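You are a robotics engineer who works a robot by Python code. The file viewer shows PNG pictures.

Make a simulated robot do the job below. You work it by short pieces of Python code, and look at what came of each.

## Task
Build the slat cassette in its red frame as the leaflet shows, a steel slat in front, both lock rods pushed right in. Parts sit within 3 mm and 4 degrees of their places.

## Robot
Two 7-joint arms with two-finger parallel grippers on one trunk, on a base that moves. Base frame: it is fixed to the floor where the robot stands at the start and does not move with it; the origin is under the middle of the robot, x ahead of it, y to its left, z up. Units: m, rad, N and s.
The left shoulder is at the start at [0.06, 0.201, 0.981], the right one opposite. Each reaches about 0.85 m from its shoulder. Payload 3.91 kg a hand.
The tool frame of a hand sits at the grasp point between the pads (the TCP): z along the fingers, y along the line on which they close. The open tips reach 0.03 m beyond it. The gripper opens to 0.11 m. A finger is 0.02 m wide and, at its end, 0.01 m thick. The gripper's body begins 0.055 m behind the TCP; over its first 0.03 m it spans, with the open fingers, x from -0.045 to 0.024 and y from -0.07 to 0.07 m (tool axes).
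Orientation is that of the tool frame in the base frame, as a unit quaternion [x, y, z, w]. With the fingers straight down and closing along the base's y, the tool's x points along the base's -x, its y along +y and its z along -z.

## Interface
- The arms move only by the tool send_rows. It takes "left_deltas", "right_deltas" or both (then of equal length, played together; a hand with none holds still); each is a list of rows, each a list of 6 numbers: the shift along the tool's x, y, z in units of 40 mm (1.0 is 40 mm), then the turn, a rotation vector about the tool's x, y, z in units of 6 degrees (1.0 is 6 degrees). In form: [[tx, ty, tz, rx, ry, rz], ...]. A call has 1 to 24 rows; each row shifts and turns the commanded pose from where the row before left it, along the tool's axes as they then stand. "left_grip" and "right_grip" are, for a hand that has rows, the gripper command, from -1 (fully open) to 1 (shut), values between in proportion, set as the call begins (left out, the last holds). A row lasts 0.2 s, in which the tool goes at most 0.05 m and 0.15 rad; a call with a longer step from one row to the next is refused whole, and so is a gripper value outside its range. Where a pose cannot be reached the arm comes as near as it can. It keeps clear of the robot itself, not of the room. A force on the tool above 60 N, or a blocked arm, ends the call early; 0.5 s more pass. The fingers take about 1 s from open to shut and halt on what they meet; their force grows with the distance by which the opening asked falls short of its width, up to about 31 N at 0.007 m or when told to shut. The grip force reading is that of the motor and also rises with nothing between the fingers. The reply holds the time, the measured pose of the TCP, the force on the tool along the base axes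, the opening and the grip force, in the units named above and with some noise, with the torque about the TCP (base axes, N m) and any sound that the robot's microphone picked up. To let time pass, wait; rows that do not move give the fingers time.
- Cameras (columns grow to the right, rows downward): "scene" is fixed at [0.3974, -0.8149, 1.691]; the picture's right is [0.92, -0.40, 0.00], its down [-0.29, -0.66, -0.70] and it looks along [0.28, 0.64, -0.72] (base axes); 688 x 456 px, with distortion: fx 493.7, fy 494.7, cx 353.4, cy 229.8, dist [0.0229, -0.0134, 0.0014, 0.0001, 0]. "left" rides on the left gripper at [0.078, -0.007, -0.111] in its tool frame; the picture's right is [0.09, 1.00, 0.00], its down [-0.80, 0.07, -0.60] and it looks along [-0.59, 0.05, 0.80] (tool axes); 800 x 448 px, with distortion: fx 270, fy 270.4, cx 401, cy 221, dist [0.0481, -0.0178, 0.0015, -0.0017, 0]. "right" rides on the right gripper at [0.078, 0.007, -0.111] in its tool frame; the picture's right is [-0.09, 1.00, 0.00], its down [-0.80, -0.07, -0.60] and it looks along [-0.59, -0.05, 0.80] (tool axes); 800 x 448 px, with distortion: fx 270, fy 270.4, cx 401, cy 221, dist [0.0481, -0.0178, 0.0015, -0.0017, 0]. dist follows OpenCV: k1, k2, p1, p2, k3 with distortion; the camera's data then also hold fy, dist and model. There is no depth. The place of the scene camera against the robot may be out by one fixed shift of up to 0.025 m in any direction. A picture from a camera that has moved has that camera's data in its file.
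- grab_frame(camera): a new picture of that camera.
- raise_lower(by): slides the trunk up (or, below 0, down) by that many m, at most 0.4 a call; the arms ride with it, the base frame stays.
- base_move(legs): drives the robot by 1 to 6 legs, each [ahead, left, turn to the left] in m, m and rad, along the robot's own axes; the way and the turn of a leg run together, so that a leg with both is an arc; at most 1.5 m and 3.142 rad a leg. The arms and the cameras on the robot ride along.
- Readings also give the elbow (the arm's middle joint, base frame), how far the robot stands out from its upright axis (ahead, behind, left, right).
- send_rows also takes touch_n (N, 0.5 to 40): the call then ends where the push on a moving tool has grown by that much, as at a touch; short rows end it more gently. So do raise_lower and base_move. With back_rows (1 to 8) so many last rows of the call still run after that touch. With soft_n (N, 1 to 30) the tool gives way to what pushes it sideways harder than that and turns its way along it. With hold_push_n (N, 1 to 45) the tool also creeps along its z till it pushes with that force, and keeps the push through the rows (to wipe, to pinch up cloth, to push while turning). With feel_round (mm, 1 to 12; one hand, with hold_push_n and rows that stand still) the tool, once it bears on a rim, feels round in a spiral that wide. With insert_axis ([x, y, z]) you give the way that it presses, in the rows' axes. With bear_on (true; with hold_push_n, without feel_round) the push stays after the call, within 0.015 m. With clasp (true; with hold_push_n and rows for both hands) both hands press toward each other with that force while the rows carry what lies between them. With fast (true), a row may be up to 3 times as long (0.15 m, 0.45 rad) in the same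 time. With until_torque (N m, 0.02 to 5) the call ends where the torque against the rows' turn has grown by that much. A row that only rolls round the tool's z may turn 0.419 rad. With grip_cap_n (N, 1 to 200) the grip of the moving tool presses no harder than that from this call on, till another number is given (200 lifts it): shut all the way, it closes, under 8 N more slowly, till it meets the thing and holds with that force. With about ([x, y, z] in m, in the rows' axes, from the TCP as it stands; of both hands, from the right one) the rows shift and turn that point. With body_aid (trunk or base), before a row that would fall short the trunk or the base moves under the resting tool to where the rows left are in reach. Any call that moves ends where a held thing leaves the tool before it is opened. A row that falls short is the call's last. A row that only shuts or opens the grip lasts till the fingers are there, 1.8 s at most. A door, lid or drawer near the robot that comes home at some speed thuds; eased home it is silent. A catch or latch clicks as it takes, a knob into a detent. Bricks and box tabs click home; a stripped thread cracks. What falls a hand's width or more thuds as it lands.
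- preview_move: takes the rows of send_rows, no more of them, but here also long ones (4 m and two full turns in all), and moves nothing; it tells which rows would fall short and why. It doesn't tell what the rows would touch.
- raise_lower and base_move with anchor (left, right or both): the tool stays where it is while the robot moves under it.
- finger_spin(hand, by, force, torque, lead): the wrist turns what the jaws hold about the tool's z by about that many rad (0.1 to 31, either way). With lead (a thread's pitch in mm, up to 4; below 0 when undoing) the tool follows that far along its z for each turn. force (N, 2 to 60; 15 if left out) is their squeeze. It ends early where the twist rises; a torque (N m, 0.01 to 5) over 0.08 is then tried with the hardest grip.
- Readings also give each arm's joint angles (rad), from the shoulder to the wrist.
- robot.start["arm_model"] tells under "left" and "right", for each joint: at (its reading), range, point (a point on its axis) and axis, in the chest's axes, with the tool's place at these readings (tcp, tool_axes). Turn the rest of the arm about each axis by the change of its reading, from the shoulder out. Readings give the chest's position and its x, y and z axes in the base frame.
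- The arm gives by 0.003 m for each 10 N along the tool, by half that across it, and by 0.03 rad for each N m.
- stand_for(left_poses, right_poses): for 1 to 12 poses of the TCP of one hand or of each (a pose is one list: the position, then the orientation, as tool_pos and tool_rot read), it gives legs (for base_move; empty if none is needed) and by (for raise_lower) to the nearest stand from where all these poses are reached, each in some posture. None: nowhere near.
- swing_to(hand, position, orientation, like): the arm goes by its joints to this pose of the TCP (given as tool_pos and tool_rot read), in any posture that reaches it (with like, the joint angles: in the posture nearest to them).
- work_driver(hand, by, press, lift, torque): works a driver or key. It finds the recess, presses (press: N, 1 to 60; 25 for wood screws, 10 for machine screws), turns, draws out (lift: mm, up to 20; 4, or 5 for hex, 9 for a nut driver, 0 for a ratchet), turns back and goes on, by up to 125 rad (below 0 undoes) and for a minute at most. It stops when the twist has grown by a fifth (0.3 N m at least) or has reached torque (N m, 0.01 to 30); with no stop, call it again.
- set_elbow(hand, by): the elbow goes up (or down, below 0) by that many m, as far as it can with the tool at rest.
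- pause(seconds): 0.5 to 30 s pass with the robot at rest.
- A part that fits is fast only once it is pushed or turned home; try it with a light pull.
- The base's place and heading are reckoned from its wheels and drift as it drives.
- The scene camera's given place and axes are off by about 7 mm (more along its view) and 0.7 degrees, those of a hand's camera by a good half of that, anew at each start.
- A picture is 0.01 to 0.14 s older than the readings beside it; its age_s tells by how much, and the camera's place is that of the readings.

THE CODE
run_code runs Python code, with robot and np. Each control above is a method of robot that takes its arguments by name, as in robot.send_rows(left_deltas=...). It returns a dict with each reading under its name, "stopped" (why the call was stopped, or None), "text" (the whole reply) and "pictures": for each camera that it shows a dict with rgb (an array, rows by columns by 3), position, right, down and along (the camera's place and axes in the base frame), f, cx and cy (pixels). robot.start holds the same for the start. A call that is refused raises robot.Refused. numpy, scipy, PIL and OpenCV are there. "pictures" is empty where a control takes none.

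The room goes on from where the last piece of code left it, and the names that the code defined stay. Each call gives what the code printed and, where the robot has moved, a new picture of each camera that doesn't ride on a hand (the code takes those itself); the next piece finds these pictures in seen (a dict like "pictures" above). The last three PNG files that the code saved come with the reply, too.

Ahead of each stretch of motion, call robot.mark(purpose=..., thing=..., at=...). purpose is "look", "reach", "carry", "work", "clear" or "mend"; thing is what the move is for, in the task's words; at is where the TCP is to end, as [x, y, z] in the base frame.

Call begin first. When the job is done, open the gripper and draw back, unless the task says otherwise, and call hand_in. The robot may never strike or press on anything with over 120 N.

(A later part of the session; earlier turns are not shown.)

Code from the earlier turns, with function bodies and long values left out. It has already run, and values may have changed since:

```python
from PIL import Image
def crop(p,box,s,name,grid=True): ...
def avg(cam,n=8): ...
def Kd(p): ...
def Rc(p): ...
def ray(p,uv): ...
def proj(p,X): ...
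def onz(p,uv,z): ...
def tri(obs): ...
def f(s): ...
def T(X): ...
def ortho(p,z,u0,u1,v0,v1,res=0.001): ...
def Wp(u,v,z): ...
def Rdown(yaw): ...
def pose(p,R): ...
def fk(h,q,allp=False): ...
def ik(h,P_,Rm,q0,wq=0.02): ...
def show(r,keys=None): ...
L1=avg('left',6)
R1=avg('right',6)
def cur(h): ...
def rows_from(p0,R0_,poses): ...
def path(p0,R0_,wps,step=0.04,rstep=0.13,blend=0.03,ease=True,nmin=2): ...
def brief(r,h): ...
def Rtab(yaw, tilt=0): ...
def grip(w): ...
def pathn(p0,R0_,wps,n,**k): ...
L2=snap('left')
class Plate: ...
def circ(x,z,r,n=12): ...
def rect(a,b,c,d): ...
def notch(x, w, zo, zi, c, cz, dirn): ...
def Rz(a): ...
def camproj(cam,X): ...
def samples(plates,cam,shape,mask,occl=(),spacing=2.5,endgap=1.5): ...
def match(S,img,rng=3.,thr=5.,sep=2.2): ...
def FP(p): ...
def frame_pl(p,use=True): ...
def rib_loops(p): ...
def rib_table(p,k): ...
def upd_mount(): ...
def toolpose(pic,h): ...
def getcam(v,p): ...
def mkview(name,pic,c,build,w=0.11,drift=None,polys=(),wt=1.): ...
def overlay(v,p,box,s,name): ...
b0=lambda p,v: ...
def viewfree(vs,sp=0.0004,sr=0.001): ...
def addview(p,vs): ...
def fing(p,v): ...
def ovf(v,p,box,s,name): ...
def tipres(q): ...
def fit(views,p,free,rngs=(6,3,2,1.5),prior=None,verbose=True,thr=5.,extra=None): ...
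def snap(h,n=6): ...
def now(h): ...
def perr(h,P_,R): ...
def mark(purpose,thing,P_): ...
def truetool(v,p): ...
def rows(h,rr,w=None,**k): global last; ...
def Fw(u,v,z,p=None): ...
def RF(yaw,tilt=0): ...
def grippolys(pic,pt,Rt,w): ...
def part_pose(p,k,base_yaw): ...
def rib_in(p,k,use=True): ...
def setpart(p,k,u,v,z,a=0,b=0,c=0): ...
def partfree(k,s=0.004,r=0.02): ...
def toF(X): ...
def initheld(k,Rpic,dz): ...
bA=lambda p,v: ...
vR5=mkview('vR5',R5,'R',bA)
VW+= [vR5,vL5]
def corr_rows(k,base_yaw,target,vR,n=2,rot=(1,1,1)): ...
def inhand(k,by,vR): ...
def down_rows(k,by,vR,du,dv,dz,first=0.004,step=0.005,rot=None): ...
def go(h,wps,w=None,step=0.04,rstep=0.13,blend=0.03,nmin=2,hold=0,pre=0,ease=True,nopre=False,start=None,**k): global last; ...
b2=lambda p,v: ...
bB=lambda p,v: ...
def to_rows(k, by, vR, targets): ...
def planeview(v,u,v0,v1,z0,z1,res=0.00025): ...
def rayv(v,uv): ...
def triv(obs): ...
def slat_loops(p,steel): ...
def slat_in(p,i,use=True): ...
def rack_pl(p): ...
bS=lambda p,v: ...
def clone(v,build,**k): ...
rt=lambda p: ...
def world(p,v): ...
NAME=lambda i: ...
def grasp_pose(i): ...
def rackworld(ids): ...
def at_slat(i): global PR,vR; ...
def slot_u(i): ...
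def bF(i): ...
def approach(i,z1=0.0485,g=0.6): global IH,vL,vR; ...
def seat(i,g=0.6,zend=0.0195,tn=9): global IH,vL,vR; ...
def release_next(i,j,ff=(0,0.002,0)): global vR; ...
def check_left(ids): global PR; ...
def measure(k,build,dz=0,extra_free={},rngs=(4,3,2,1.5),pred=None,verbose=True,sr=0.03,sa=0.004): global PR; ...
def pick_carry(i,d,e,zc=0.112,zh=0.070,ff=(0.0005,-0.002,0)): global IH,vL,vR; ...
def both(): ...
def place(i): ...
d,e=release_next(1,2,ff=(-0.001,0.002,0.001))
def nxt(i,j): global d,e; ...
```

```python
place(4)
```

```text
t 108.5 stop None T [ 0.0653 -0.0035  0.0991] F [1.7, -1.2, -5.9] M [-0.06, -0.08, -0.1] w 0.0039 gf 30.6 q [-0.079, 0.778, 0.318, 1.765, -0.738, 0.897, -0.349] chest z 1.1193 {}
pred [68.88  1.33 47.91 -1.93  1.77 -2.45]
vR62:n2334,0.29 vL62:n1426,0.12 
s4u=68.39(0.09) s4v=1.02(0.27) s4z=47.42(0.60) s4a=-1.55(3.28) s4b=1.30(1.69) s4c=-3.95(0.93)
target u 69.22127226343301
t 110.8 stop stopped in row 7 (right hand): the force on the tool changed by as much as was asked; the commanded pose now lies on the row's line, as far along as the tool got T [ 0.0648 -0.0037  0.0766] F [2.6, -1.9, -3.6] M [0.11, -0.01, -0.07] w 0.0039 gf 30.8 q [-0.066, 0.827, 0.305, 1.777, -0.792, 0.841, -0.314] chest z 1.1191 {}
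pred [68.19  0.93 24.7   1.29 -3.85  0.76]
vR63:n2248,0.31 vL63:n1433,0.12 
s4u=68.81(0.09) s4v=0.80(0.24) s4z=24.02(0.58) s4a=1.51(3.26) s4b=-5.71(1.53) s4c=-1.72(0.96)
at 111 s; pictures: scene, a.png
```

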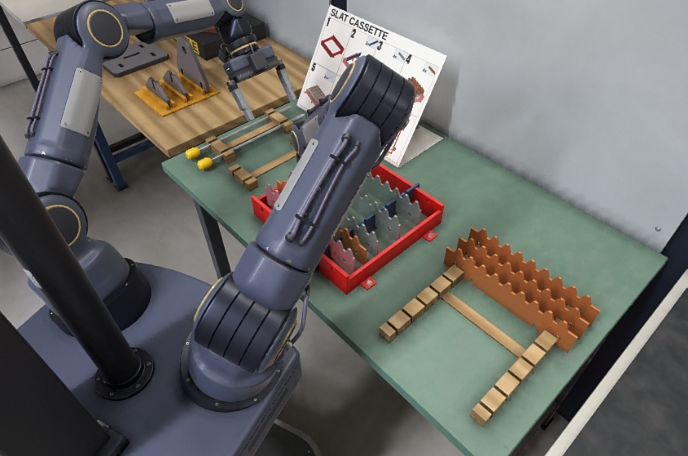

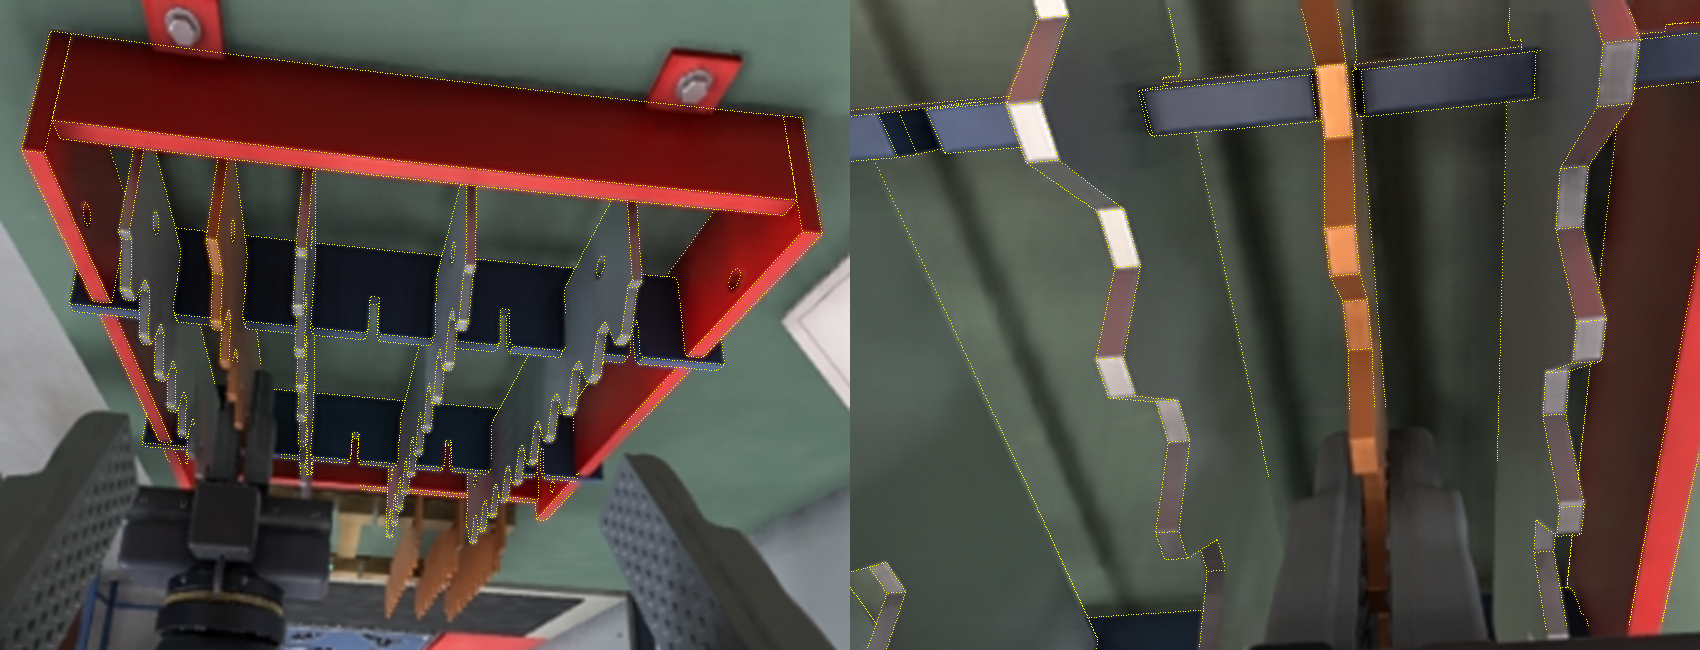

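```python
nxt(4,5)
```

```text
t 112.0 stop None T [ 0.0657 -0.004   0.0757] F [-0.5, -0.9, -0.4] M [0.01, 0.01, -0.01] w 0.0179 gf 0.1 q [-0.065, 0.826, 0.305, 1.775, -0.791, 0.843, -0.318] chest z 1.1192 {'left_mean force': [0.07, -0.22, 0.25], 'right_mean force': [0.56, -0.44, -1.94]}
t 116.1 stop None T [ 0.2085 -0.402   0.0602] F [1.0, 0.2, -0.1] M [0.03, 0.02, -0.03] w 0.0179 gf 0.1 q [0.794, 0.71, 0.265, 1.407, -0.586, 0.916, -1.506] chest z 1.119 {}
 rows 16 err [-0.43  0.91  0.65] [3.  1.6 7.4]
view off [ 2.1604  0.1492 -0.7231 -1.495   2.0478  0.6795] slat in tool [1.7558 0.3451 1.3508] rot to go [4.0125 2.2632 8.1241]
vL65:n1494,0.11 
s4u=68.86(0.40) s4v=0.27(0.69) s4z=24.12(1.88) s4a=-0.61(10.90) s4b=-4.25(5.58) s4c=-0.74(2.46)
at 116 s; pictures: scene, a.png
```

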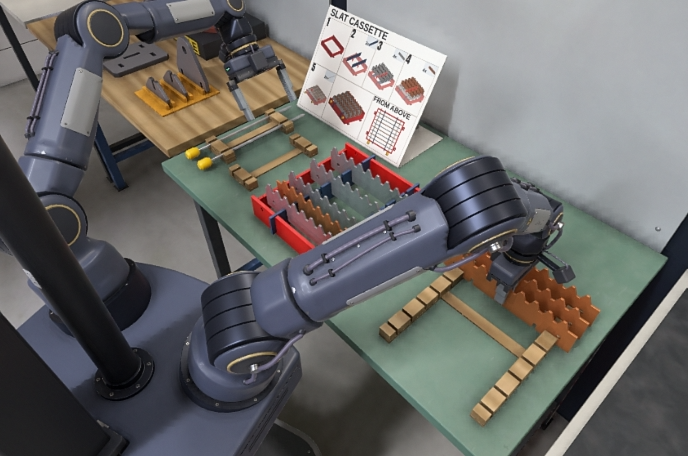

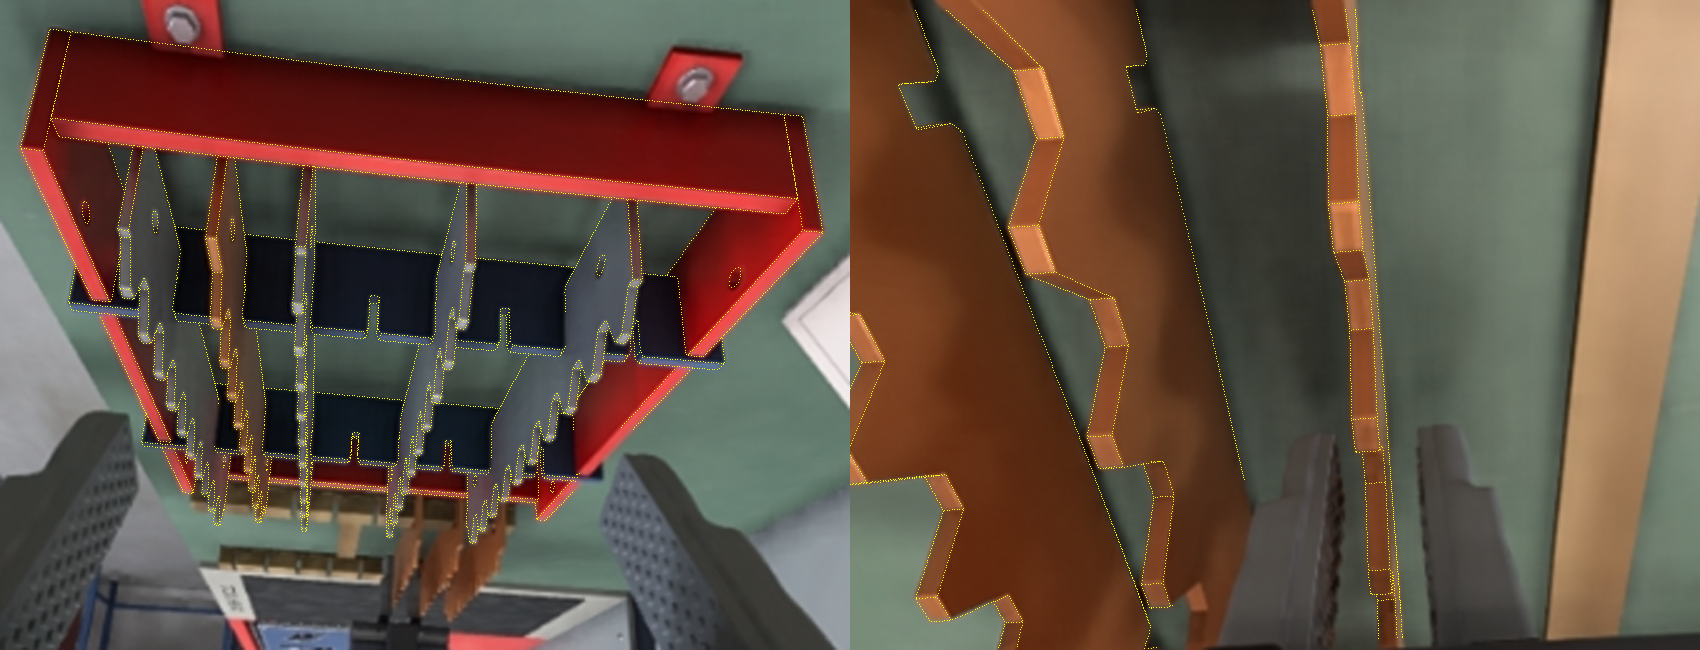

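```python
pick_carry(5,d,e,zc=0.118,ff=(0,-0.0005,0)); both()
```

```text
t 116.8 stop None T [ 0.2092 -0.4036  0.0606] F [-0.2, -0.1, 0.4] M [0.01, -0.02, 0.01] w 0.0039 gf 31.0 q [0.796, 0.71, 0.264, 1.405, -0.583, 0.918, -1.503] chest z 1.119 {'left_mean force': [0.39, 0.07, -0.2], 'right_mean force': [0.34, -0.05, -0.39]}
t 121.3 stop None T [ 0.1367 -0.0056  0.1245] F [0.7, -0.7, -5.6] M [0.0, 0.02, 0.01] w 0.0039 gf 31.1 q [-0.009, 0.829, 0.354, 1.513, -0.705, 1.058, -0.531] chest z 1.1181 {'left_mean force': [0.08, 0.06, -0.02], 'right_mean force': [-0.09, 0.05, -6.07]}
 rows 18 err [ 1.9   1.02 -1.37] [-4.3 -1.1 -1.3]
pred [140.29   0.56  69.63  -4.26  -1.11  -1.25]
vR66:n2476,0.26 vL66:n1498,0.12 
s5u=139.06(0.10) s5v=0.53(0.31) s5z=68.12(0.98) s5a=-3.71(3.63) s5b=-1.83(1.76) s5c=-2.56(0.97)
target u 137.221272263433 in hand [-0.2953  0.1089 56.3288] [ 0.1186 -0.2176  0.6482]
at 121 s; pictures: scene, a.png
```

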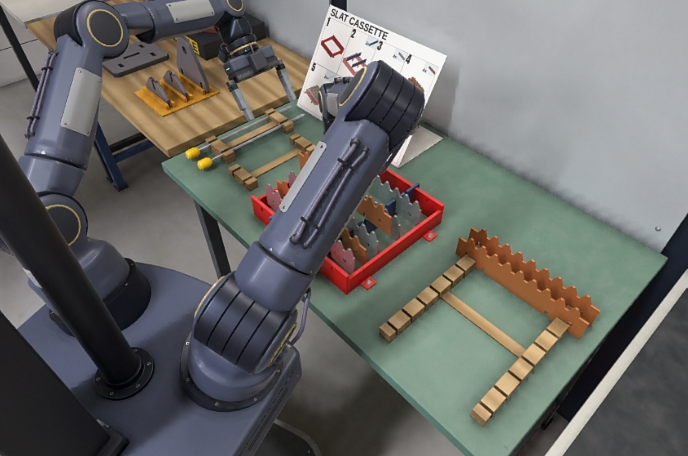

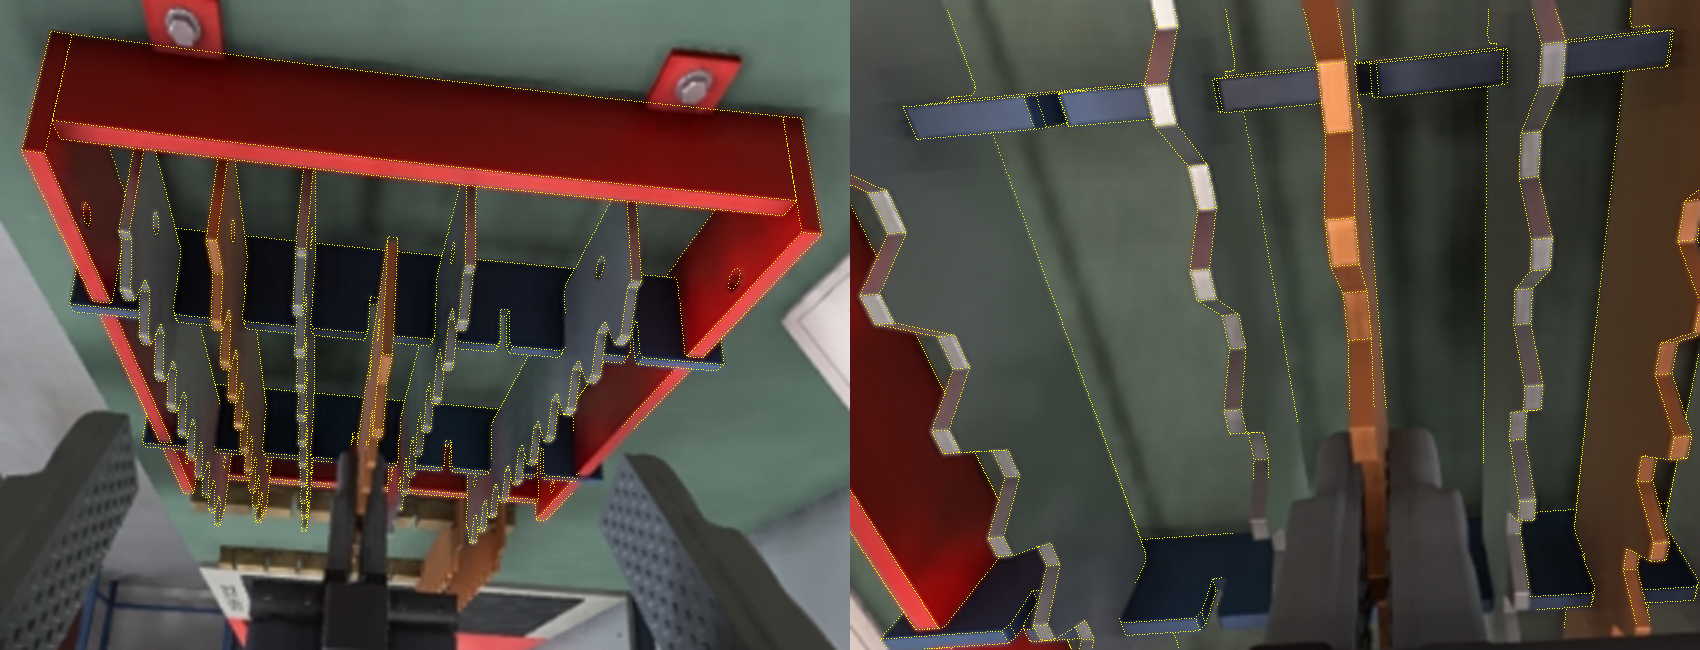

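```python
place(5)
```

```text
t 122.7 stop None T [ 0.1349 -0.0056  0.1067] F [-0.5, -0.5, -6.1] M [-0.01, -0.02, -0.02] w 0.0039 gf 30.6 q [-0.007, 0.857, 0.339, 1.531, -0.724, 1.012, -0.513] chest z 1.1181 {}
pred [137.24  -0.86  49.97  -1.47  -0.54  -2.17]
vR67:n2511,0.31 vL67:n1528,0.12 
s5u=136.76(0.09) s5v=0.51(0.30) s5z=49.21(0.97) s5a=-1.38(3.64) s5b=-1.79(1.66) s5c=-1.34(0.98)
target u 137.221272263433
t 124.9 stop stopped in row 7 (right hand): the force on the tool changed by as much as was asked; the commanded pose now lies on the row's line, as far along as the tool got T [ 0.1336 -0.0053  0.0795] F [-0.5, 1.7, -3.4] M [0.03, 0.05, 0.0] w 0.0039 gf 30.6 q [0.0, 0.904, 0.314, 1.539, -0.747, 0.953, -0.501] chest z 1.1181 {}
pred [137.24   0.22  23.77   1.13   0.42  -1.92]
vR68:n2734,0.43 vL68:n1490,0.12 
s5u=136.67(0.09) s5v=0.18(0.28) s5z=23.65(0.85) s5a=1.15(3.64) s5b=-1.56(1.48) s5c=-2.13(0.97)
at 125 s; pictures: scene, a.png
```

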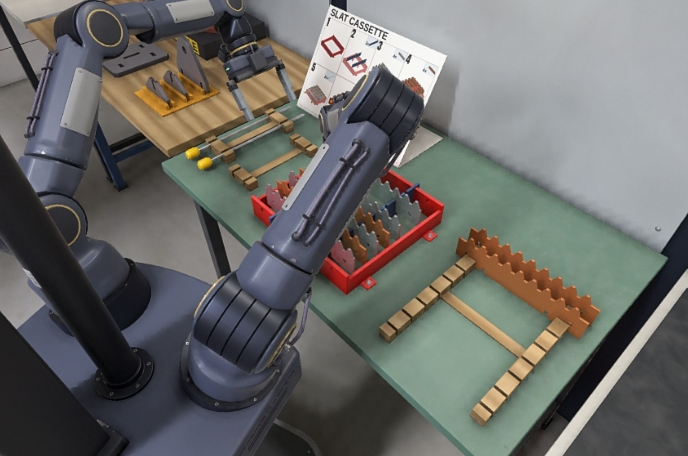

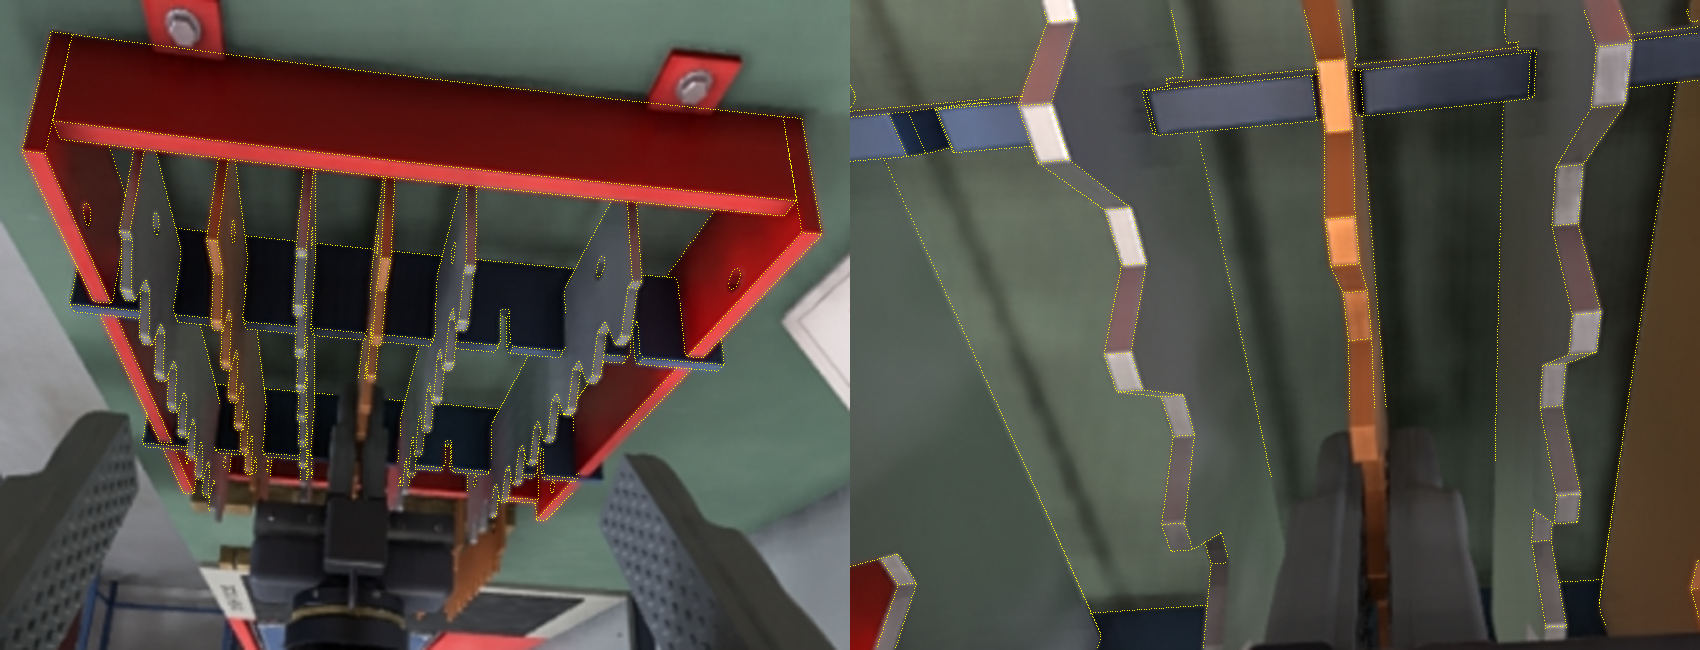

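```python
nxt(5,6)
```

```text
t 125.7 stop None T [ 0.134  -0.0056  0.0799] F [0.0, 0.3, -0.2] M [0.01, 0.03, 0.0] w 0.0177 gf 0.0 q [0.0, 0.904, 0.314, 1.536, -0.747, 0.956, -0.503] chest z 1.1182 {'left_mean force': [0.16, -0.01, 0.1], 'right_mean force': [-0.5, 0.39, -1.39]}
t 129.9 stop None T [ 0.2515 -0.405   0.0602] F [-0.9, 0.8, 0.0] M [0.02, 0.0, 0.03] w 0.0177 gf 0.0 q [0.766, 0.817, 0.293, 1.192, -0.597, 1.028, -1.525] chest z 1.1193 {}
 rows 16 err [ 1.96 -2.7   1.51] [ 1.2  1.5 -0.9]
view off [ 0.679   0.3615 -1.3838 -0.5757 -0.3265  0.8312] slat in tool [-1.1485  1.6733  1.579 ] rot to go [ 1.3776  0.5604 -0.0974]
vL70:n1537,0.11 
s5u=136.78(0.37) s5v=0.31(0.70) s5z=22.99(2.66) s5a=0.01(13.76) s5b=0.63(7.29) s5c=-1.03(2.65)
at 130 s; pictures: scene, a.png
```

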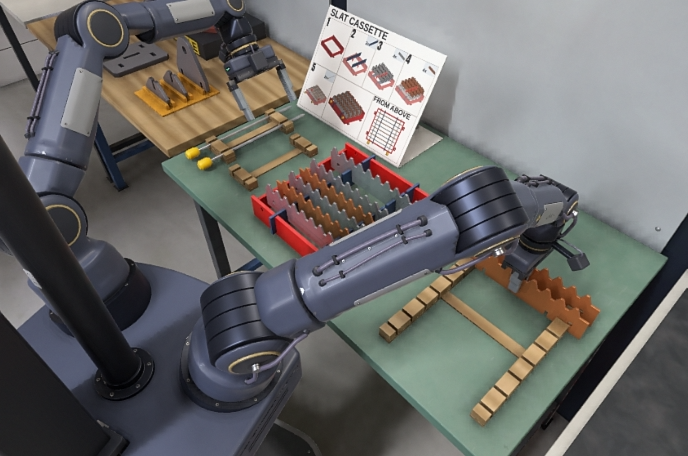

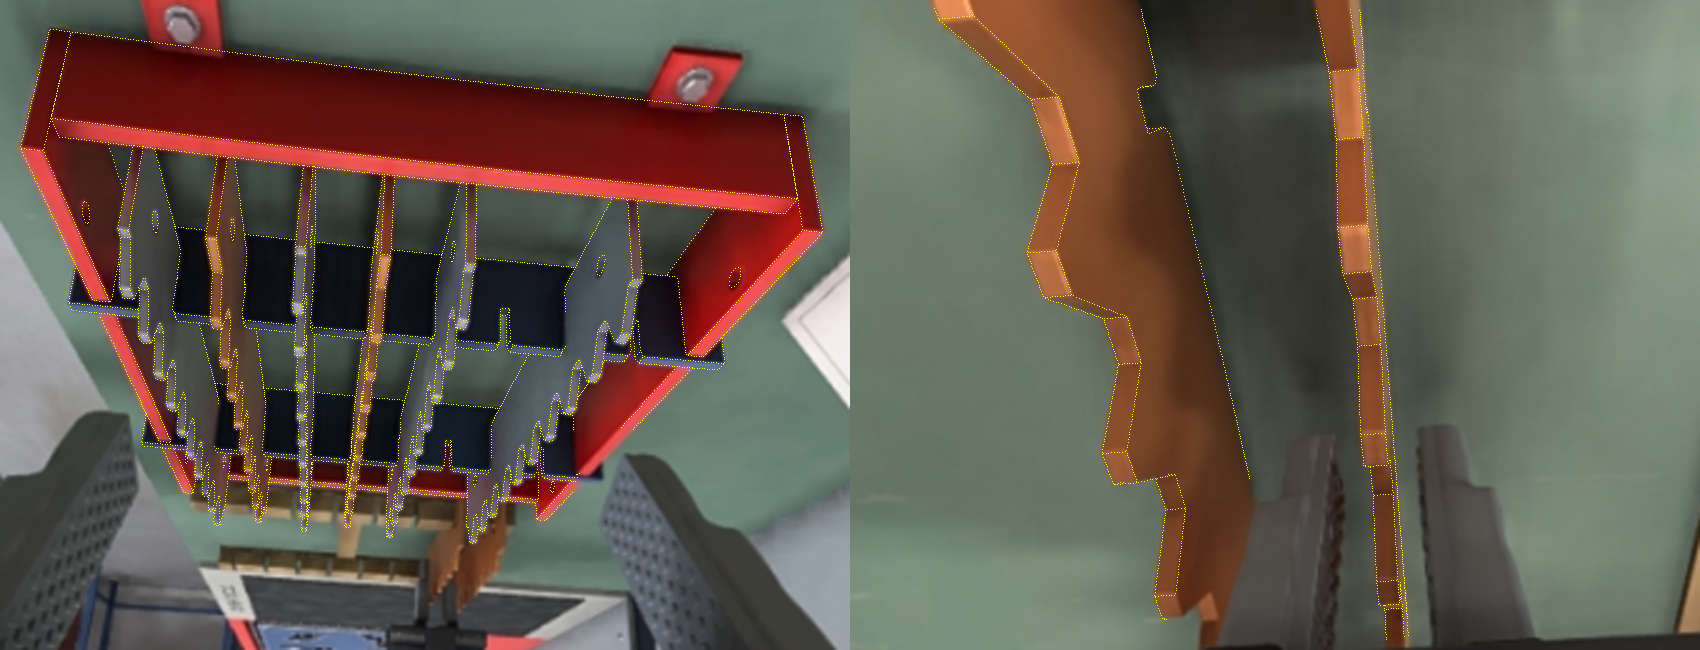

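```python
pick_carry(6,d,e,zc=0.118,ff=(0,-0.0005,0)); both()
```

```text
t 130.8 stop None T [ 0.2504 -0.4052  0.0594] F [1.4, 0.0, -0.4] M [0.09, -0.02, 0.02] w 0.0037 gf 31.1 q [0.768, 0.812, 0.293, 1.206, -0.597, 1.021, -1.52] chest z 1.1193 {'left_mean force': [0.34, 0.14, -0.06], 'right_mean force': [0.8, 0.15, 0.01]}
t 135.1 stop None T [ 0.2008 -0.0058  0.1246] F [0.2, 0.1, -5.7] M [-0.05, -0.02, 0.0] w 0.0037 gf 31.0 q [0.014, 0.935, 0.339, 1.248, -0.677, 1.162, -0.689] chest z 1.1185 {'left_mean force': [0.12, 0.09, 0.13], 'right_mean force': [0.24, -0.11, -6.44]}
 rows 18 err [-2.97 -1.2  -0.87] [ 0.7  1.7 -1.8]
pred [203.27  -1.49  70.13   0.72   1.73  -1.84]
vR71:n2612,0.30 vL71:n1559,0.12 
s6u=202.86(0.09) s6v=-0.23(0.30) s6z=69.98(0.54) s6a=1.26(3.29) s6b=1.04(1.49) s6c=-1.30(1.00)
target u 205.221272263433 in hand [-0.5559  0.1385 55.892 ] [ 0.6154 -1.4507 -0.0425]
at 135 s; pictures: scene, a.png
```

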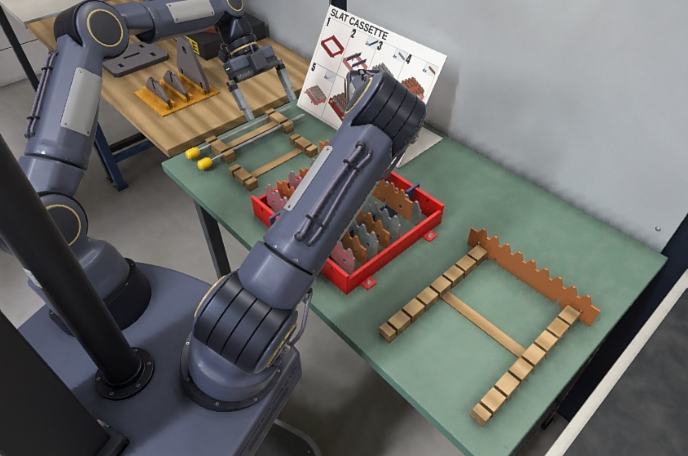

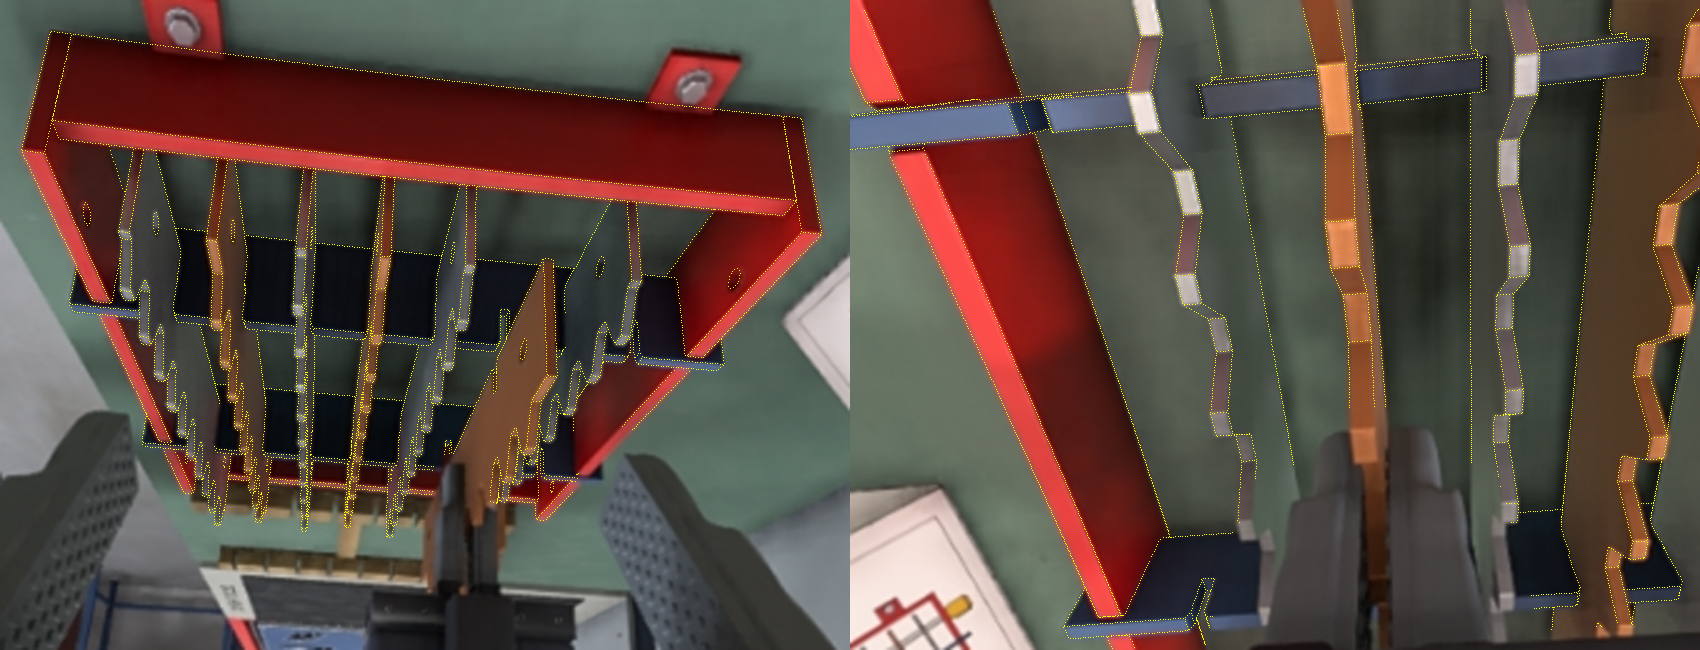

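```python
place(6)
```

```text
t 136.7 stop None T [ 0.2025 -0.0037  0.1027] F [-1.4, 0.2, -5.8] M [0.04, 0.01, 0.02] w 0.0037 gf 30.6 q [0.019, 0.976, 0.325, 1.243, -0.689, 1.124, -0.684] chest z 1.1185 {}
pred [204.78   2.79  47.87   2.04   1.11  -0.33]
vR72:n2681,0.35 vL72:n1549,0.12 
s6u=205.30(0.09) s6v=1.69(0.30) s6z=47.97(0.60) s6a=2.94(3.32) s6b=1.14(1.47) s6c=-0.40(1.05)
target u 205.221272263433
t 138.4 stop None T [ 0.2027 -0.0051  0.0783] F [0.8, 0.1, -0.6] M [0.41, 0.12, 0.02] w 0.0037 gf 30.9 q [0.026, 1.012, 0.305, 1.257, -0.709, 1.068, -0.672] chest z 1.1187 {}
pred [206.76   0.2   23.79   3.01  -4.57  -0.93]
vR73:n2834,0.42 vL73:n1532,0.12 
s6u=205.50(0.09) s6v=0.65(0.30) s6z=23.35(0.66) s6a=3.21(3.35) s6b=-5.60(1.46) s6c=-0.97(1.05)
at 138 s; pictures: scene, a.png
```

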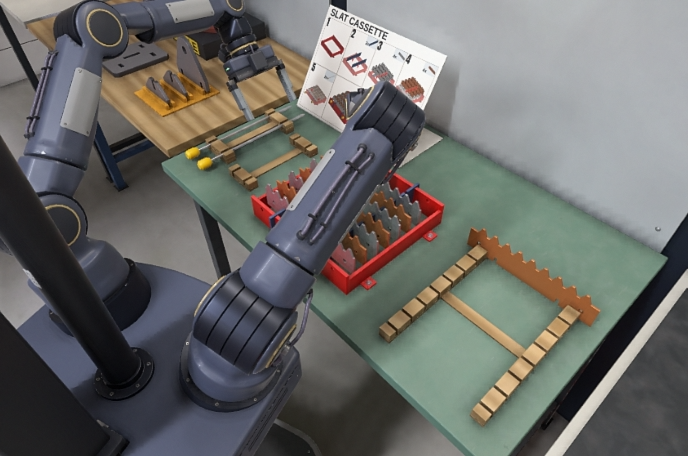

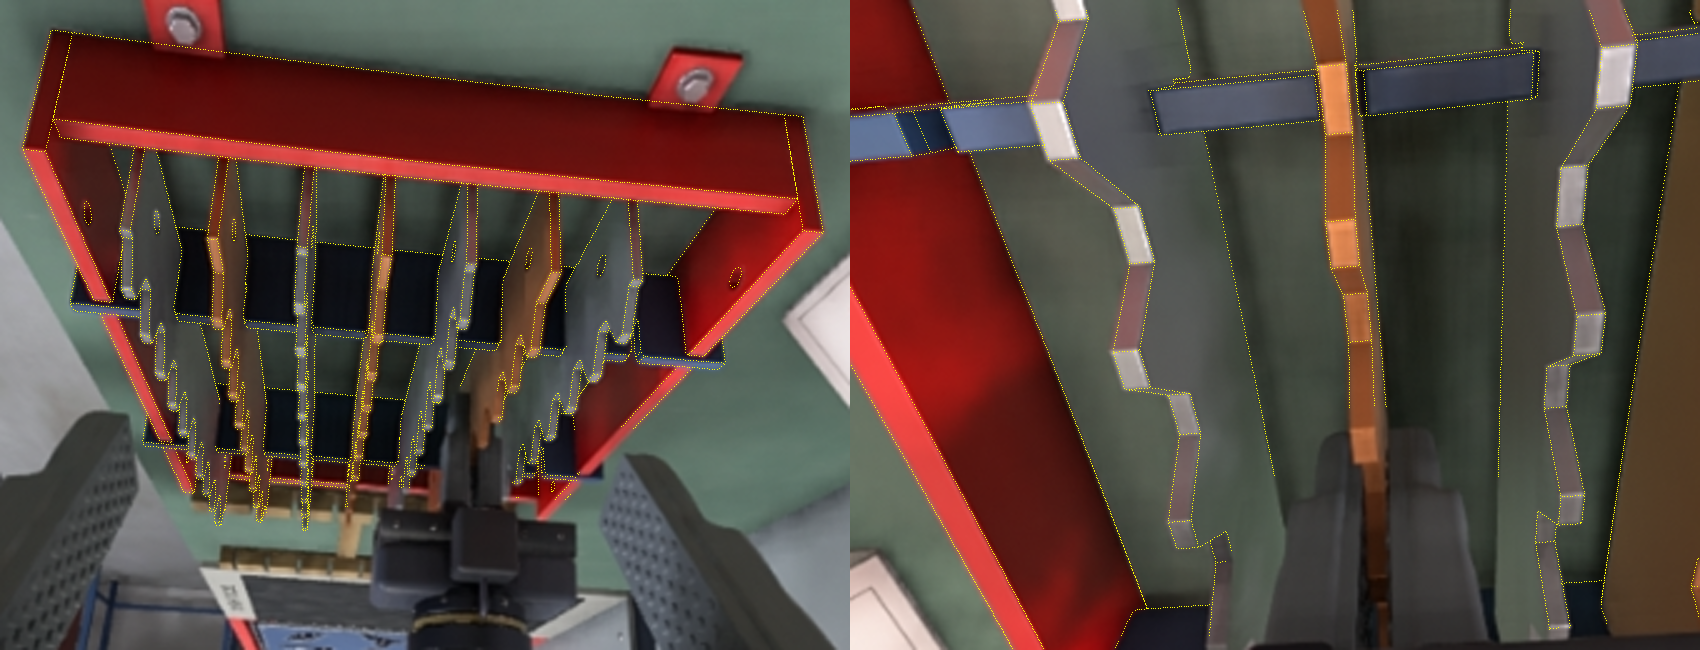

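```python
nxt(6,7)
```

```text
t 140.1 stop None T [ 0.2015 -0.0045  0.0795] F [-0.7, 0.3, 0.4] M [0.01, 0.0, -0.01] w 0.0178 gf 0.0 q [0.026, 1.012, 0.305, 1.255, -0.707, 1.072, -0.675] chest z 1.1186 {'left_mean force': [-0.13, 0.03, -0.24], 'right_mean force': [-0.17, 0.14, -1.87]}
t 144.2 stop None T [ 0.2916 -0.4035  0.0583] F [-0.8, 0.2, 0.9] M [0.0, 0.04, -0.04] w 0.0178 gf 0.1 q [0.716, 0.932, 0.293, 0.962, -0.593, 1.141, -1.564] chest z 1.1183 {}
 rows 16 err [-0.95 -1.38  0.15] [-4.2  7.3 -1.6]
view off [ 0.8554  0.2993 -0.4884  0.6364 -2.7044  0.6465] slat in tool [ 0.0773 -0.7926  1.1518] rot to go [ 4.4911 -4.5326 -0.9748]
vL75:n1570,0.11 
s6u=205.38(0.46) s6v=0.33(0.68) s6z=23.72(1.62) s6a=0.37(9.47) s6b=-1.32(7.83) s6c=-1.79(2.63)
at 144 s; pictures: scene, a.png
```

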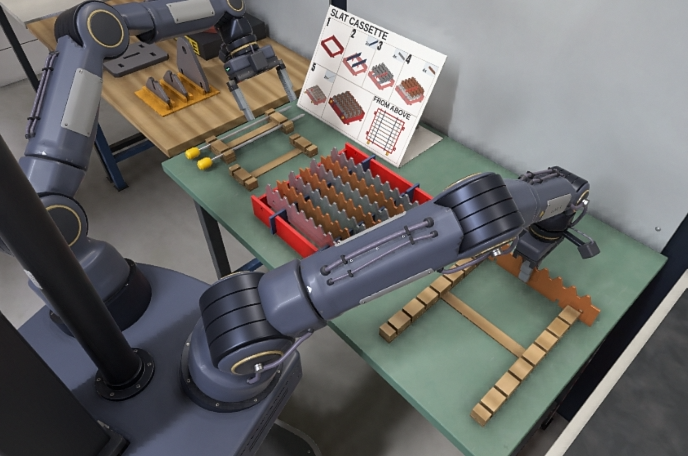

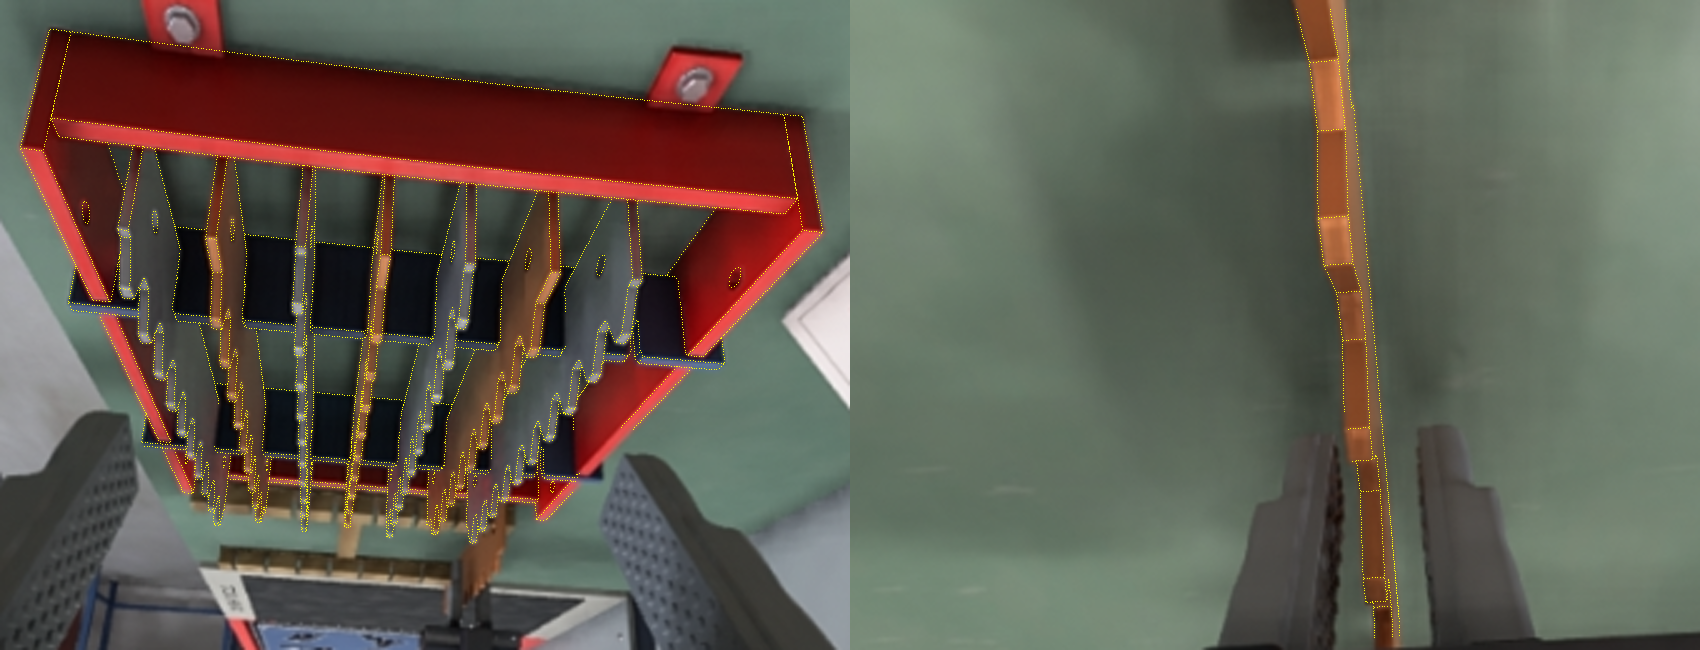

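```python
pick_carry(7,d,e,zc=0.095,ff=(0,-0.0005,0)); both()
```

```text
t 145.3 stop None T [ 0.2937 -0.404   0.0586] F [0.7, -1.1, 0.2] M [0.01, 0.01, 0.02] w 0.0039 gf 30.9 q [0.712, 0.937, 0.293, 0.953, -0.592, 1.147, -1.564] chest z 1.1183 {'left_mean force': [-0.06, 0.34, -0.52], 'right_mean force': [-0.19, -0.61, 0.41]}
t 149.3 stop None T [ 0.2693 -0.0031  0.126 ] F [-1.1, 0.4, -6.4] M [-0.02, -0.01, -0.01] w 0.0039 gf 31.1 q [0.003, 1.098, 0.314, 0.873, -0.653, 1.311, -0.869] chest z 1.1182 {'left_mean force': [0.33, -0.29, 0.17], 'right_mean force': [-0.03, 0.18, -6.57]}
 rows 16 err [-3.19  0.87 -0.39] [ 2.5 -0.4  8.2]
pred [271.16   0.39  70.61   2.46  -0.4    8.17]
vR76:n2548,0.27 vL76:n1598,0.12 
s7u=271.28(0.09) s7v=0.93(0.24) s7z=71.88(0.36) s7a=2.60(2.77) s7b=-2.49(1.53) s7c=8.17(1.17)
target u 273.22127226343304 in hand [ 0.3905  0.1347 54.1621] [ 0.8926 -3.2819 -0.0455]
at 149 s; pictures: scene, a.png
```

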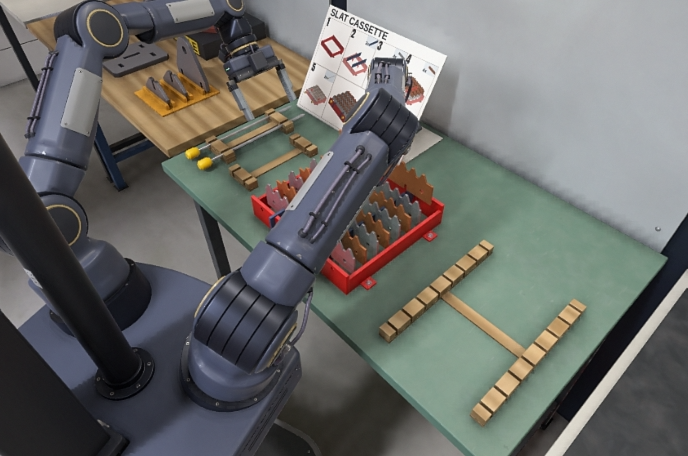

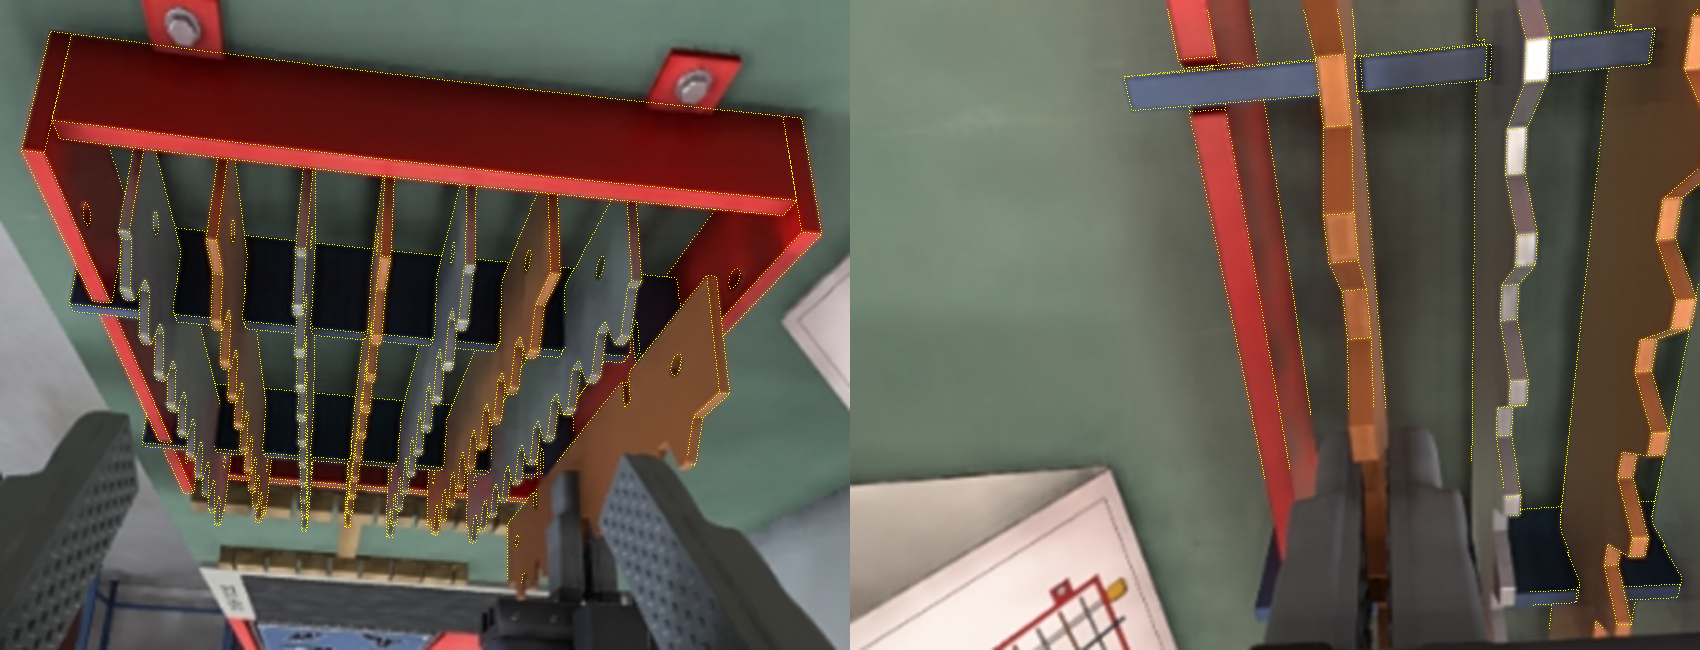

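```python
place(7)
```

```text
t 151.0 stop None T [ 0.2703 -0.0061  0.1027] F [-0.3, 0.4, -6.4] M [0.03, 0.03, -0.03] w 0.0039 gf 30.7 q [0.016, 1.131, 0.304, 0.874, -0.658, 1.272, -0.864] chest z 1.1182 {}
pred [274.09  -0.47  48.71   2.8    1.35  -0.32]
vR77:n2494,0.30 vL77:n1554,0.11 
s7u=273.43(0.09) s7v=-0.54(0.27) s7z=48.71(0.44) s7a=2.85(3.08) s7b=-1.56(1.56) s7c=-1.28(1.17)
target u 273.22127226343304
t 152.7 stop None T [ 0.2701 -0.0036  0.0784] F [-1.9, -1.1, 1.3] M [0.03, 0.11, -0.01] w 0.0039 gf 31.1 q [0.024, 1.173, 0.291, 0.876, -0.663, 1.229, -0.86] chest z 1.1189 {}
pred [273.43   0.42  22.73   1.63  -0.18  -2.18]
vR78:n2498,0.32 vL78:n1553,0.12 
s7u=273.58(0.10) s7v=0.56(0.28) s7z=23.59(0.51) s7a=0.89(3.09) s7b=-2.40(1.56) s7c=-1.99(1.20)
at 153 s; pictures: scene, a.png
```

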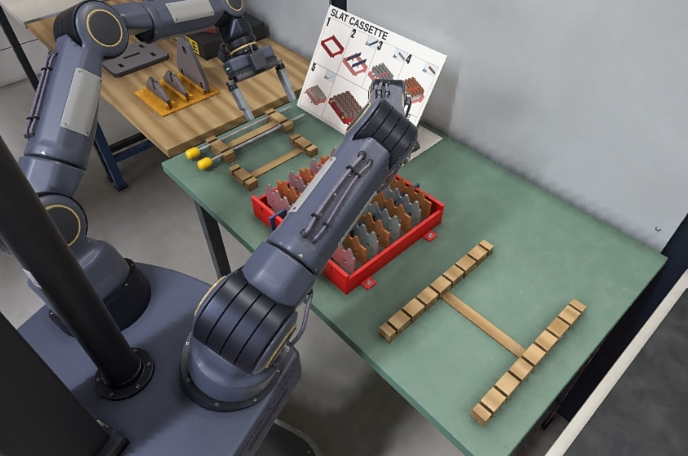

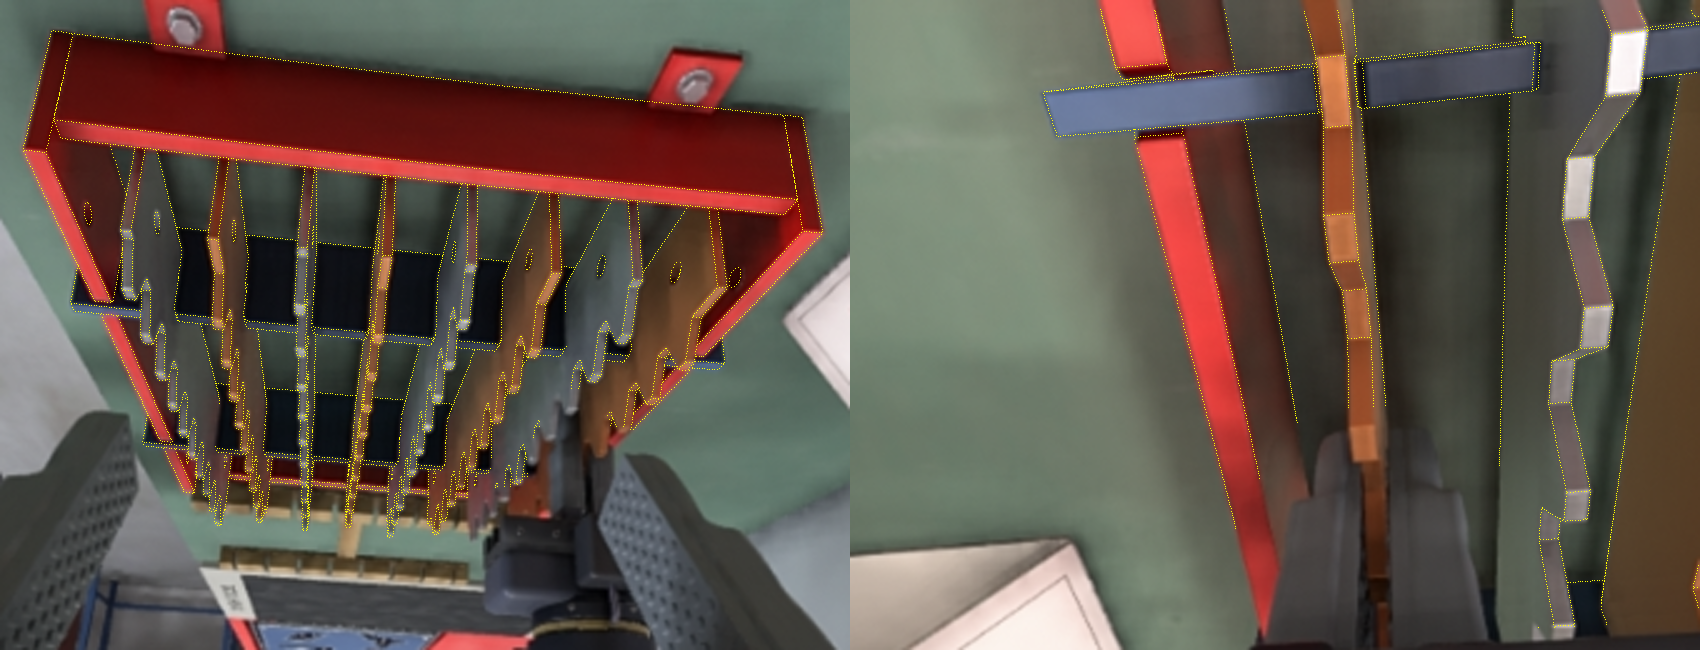

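```python
vL0,vR0,vL1,vR1=VW[0],VW[1],VW[2],VW[3]
crop(L1,(420,100,570,260),7,'a.png'); crop(R1,(610,70,800,250),6,'b.png'); crop(vR5['pic'],(660,110,800,300),6,'c.png')
```

```text
at 153 s; pictures: a.png, b.png, c.png
```

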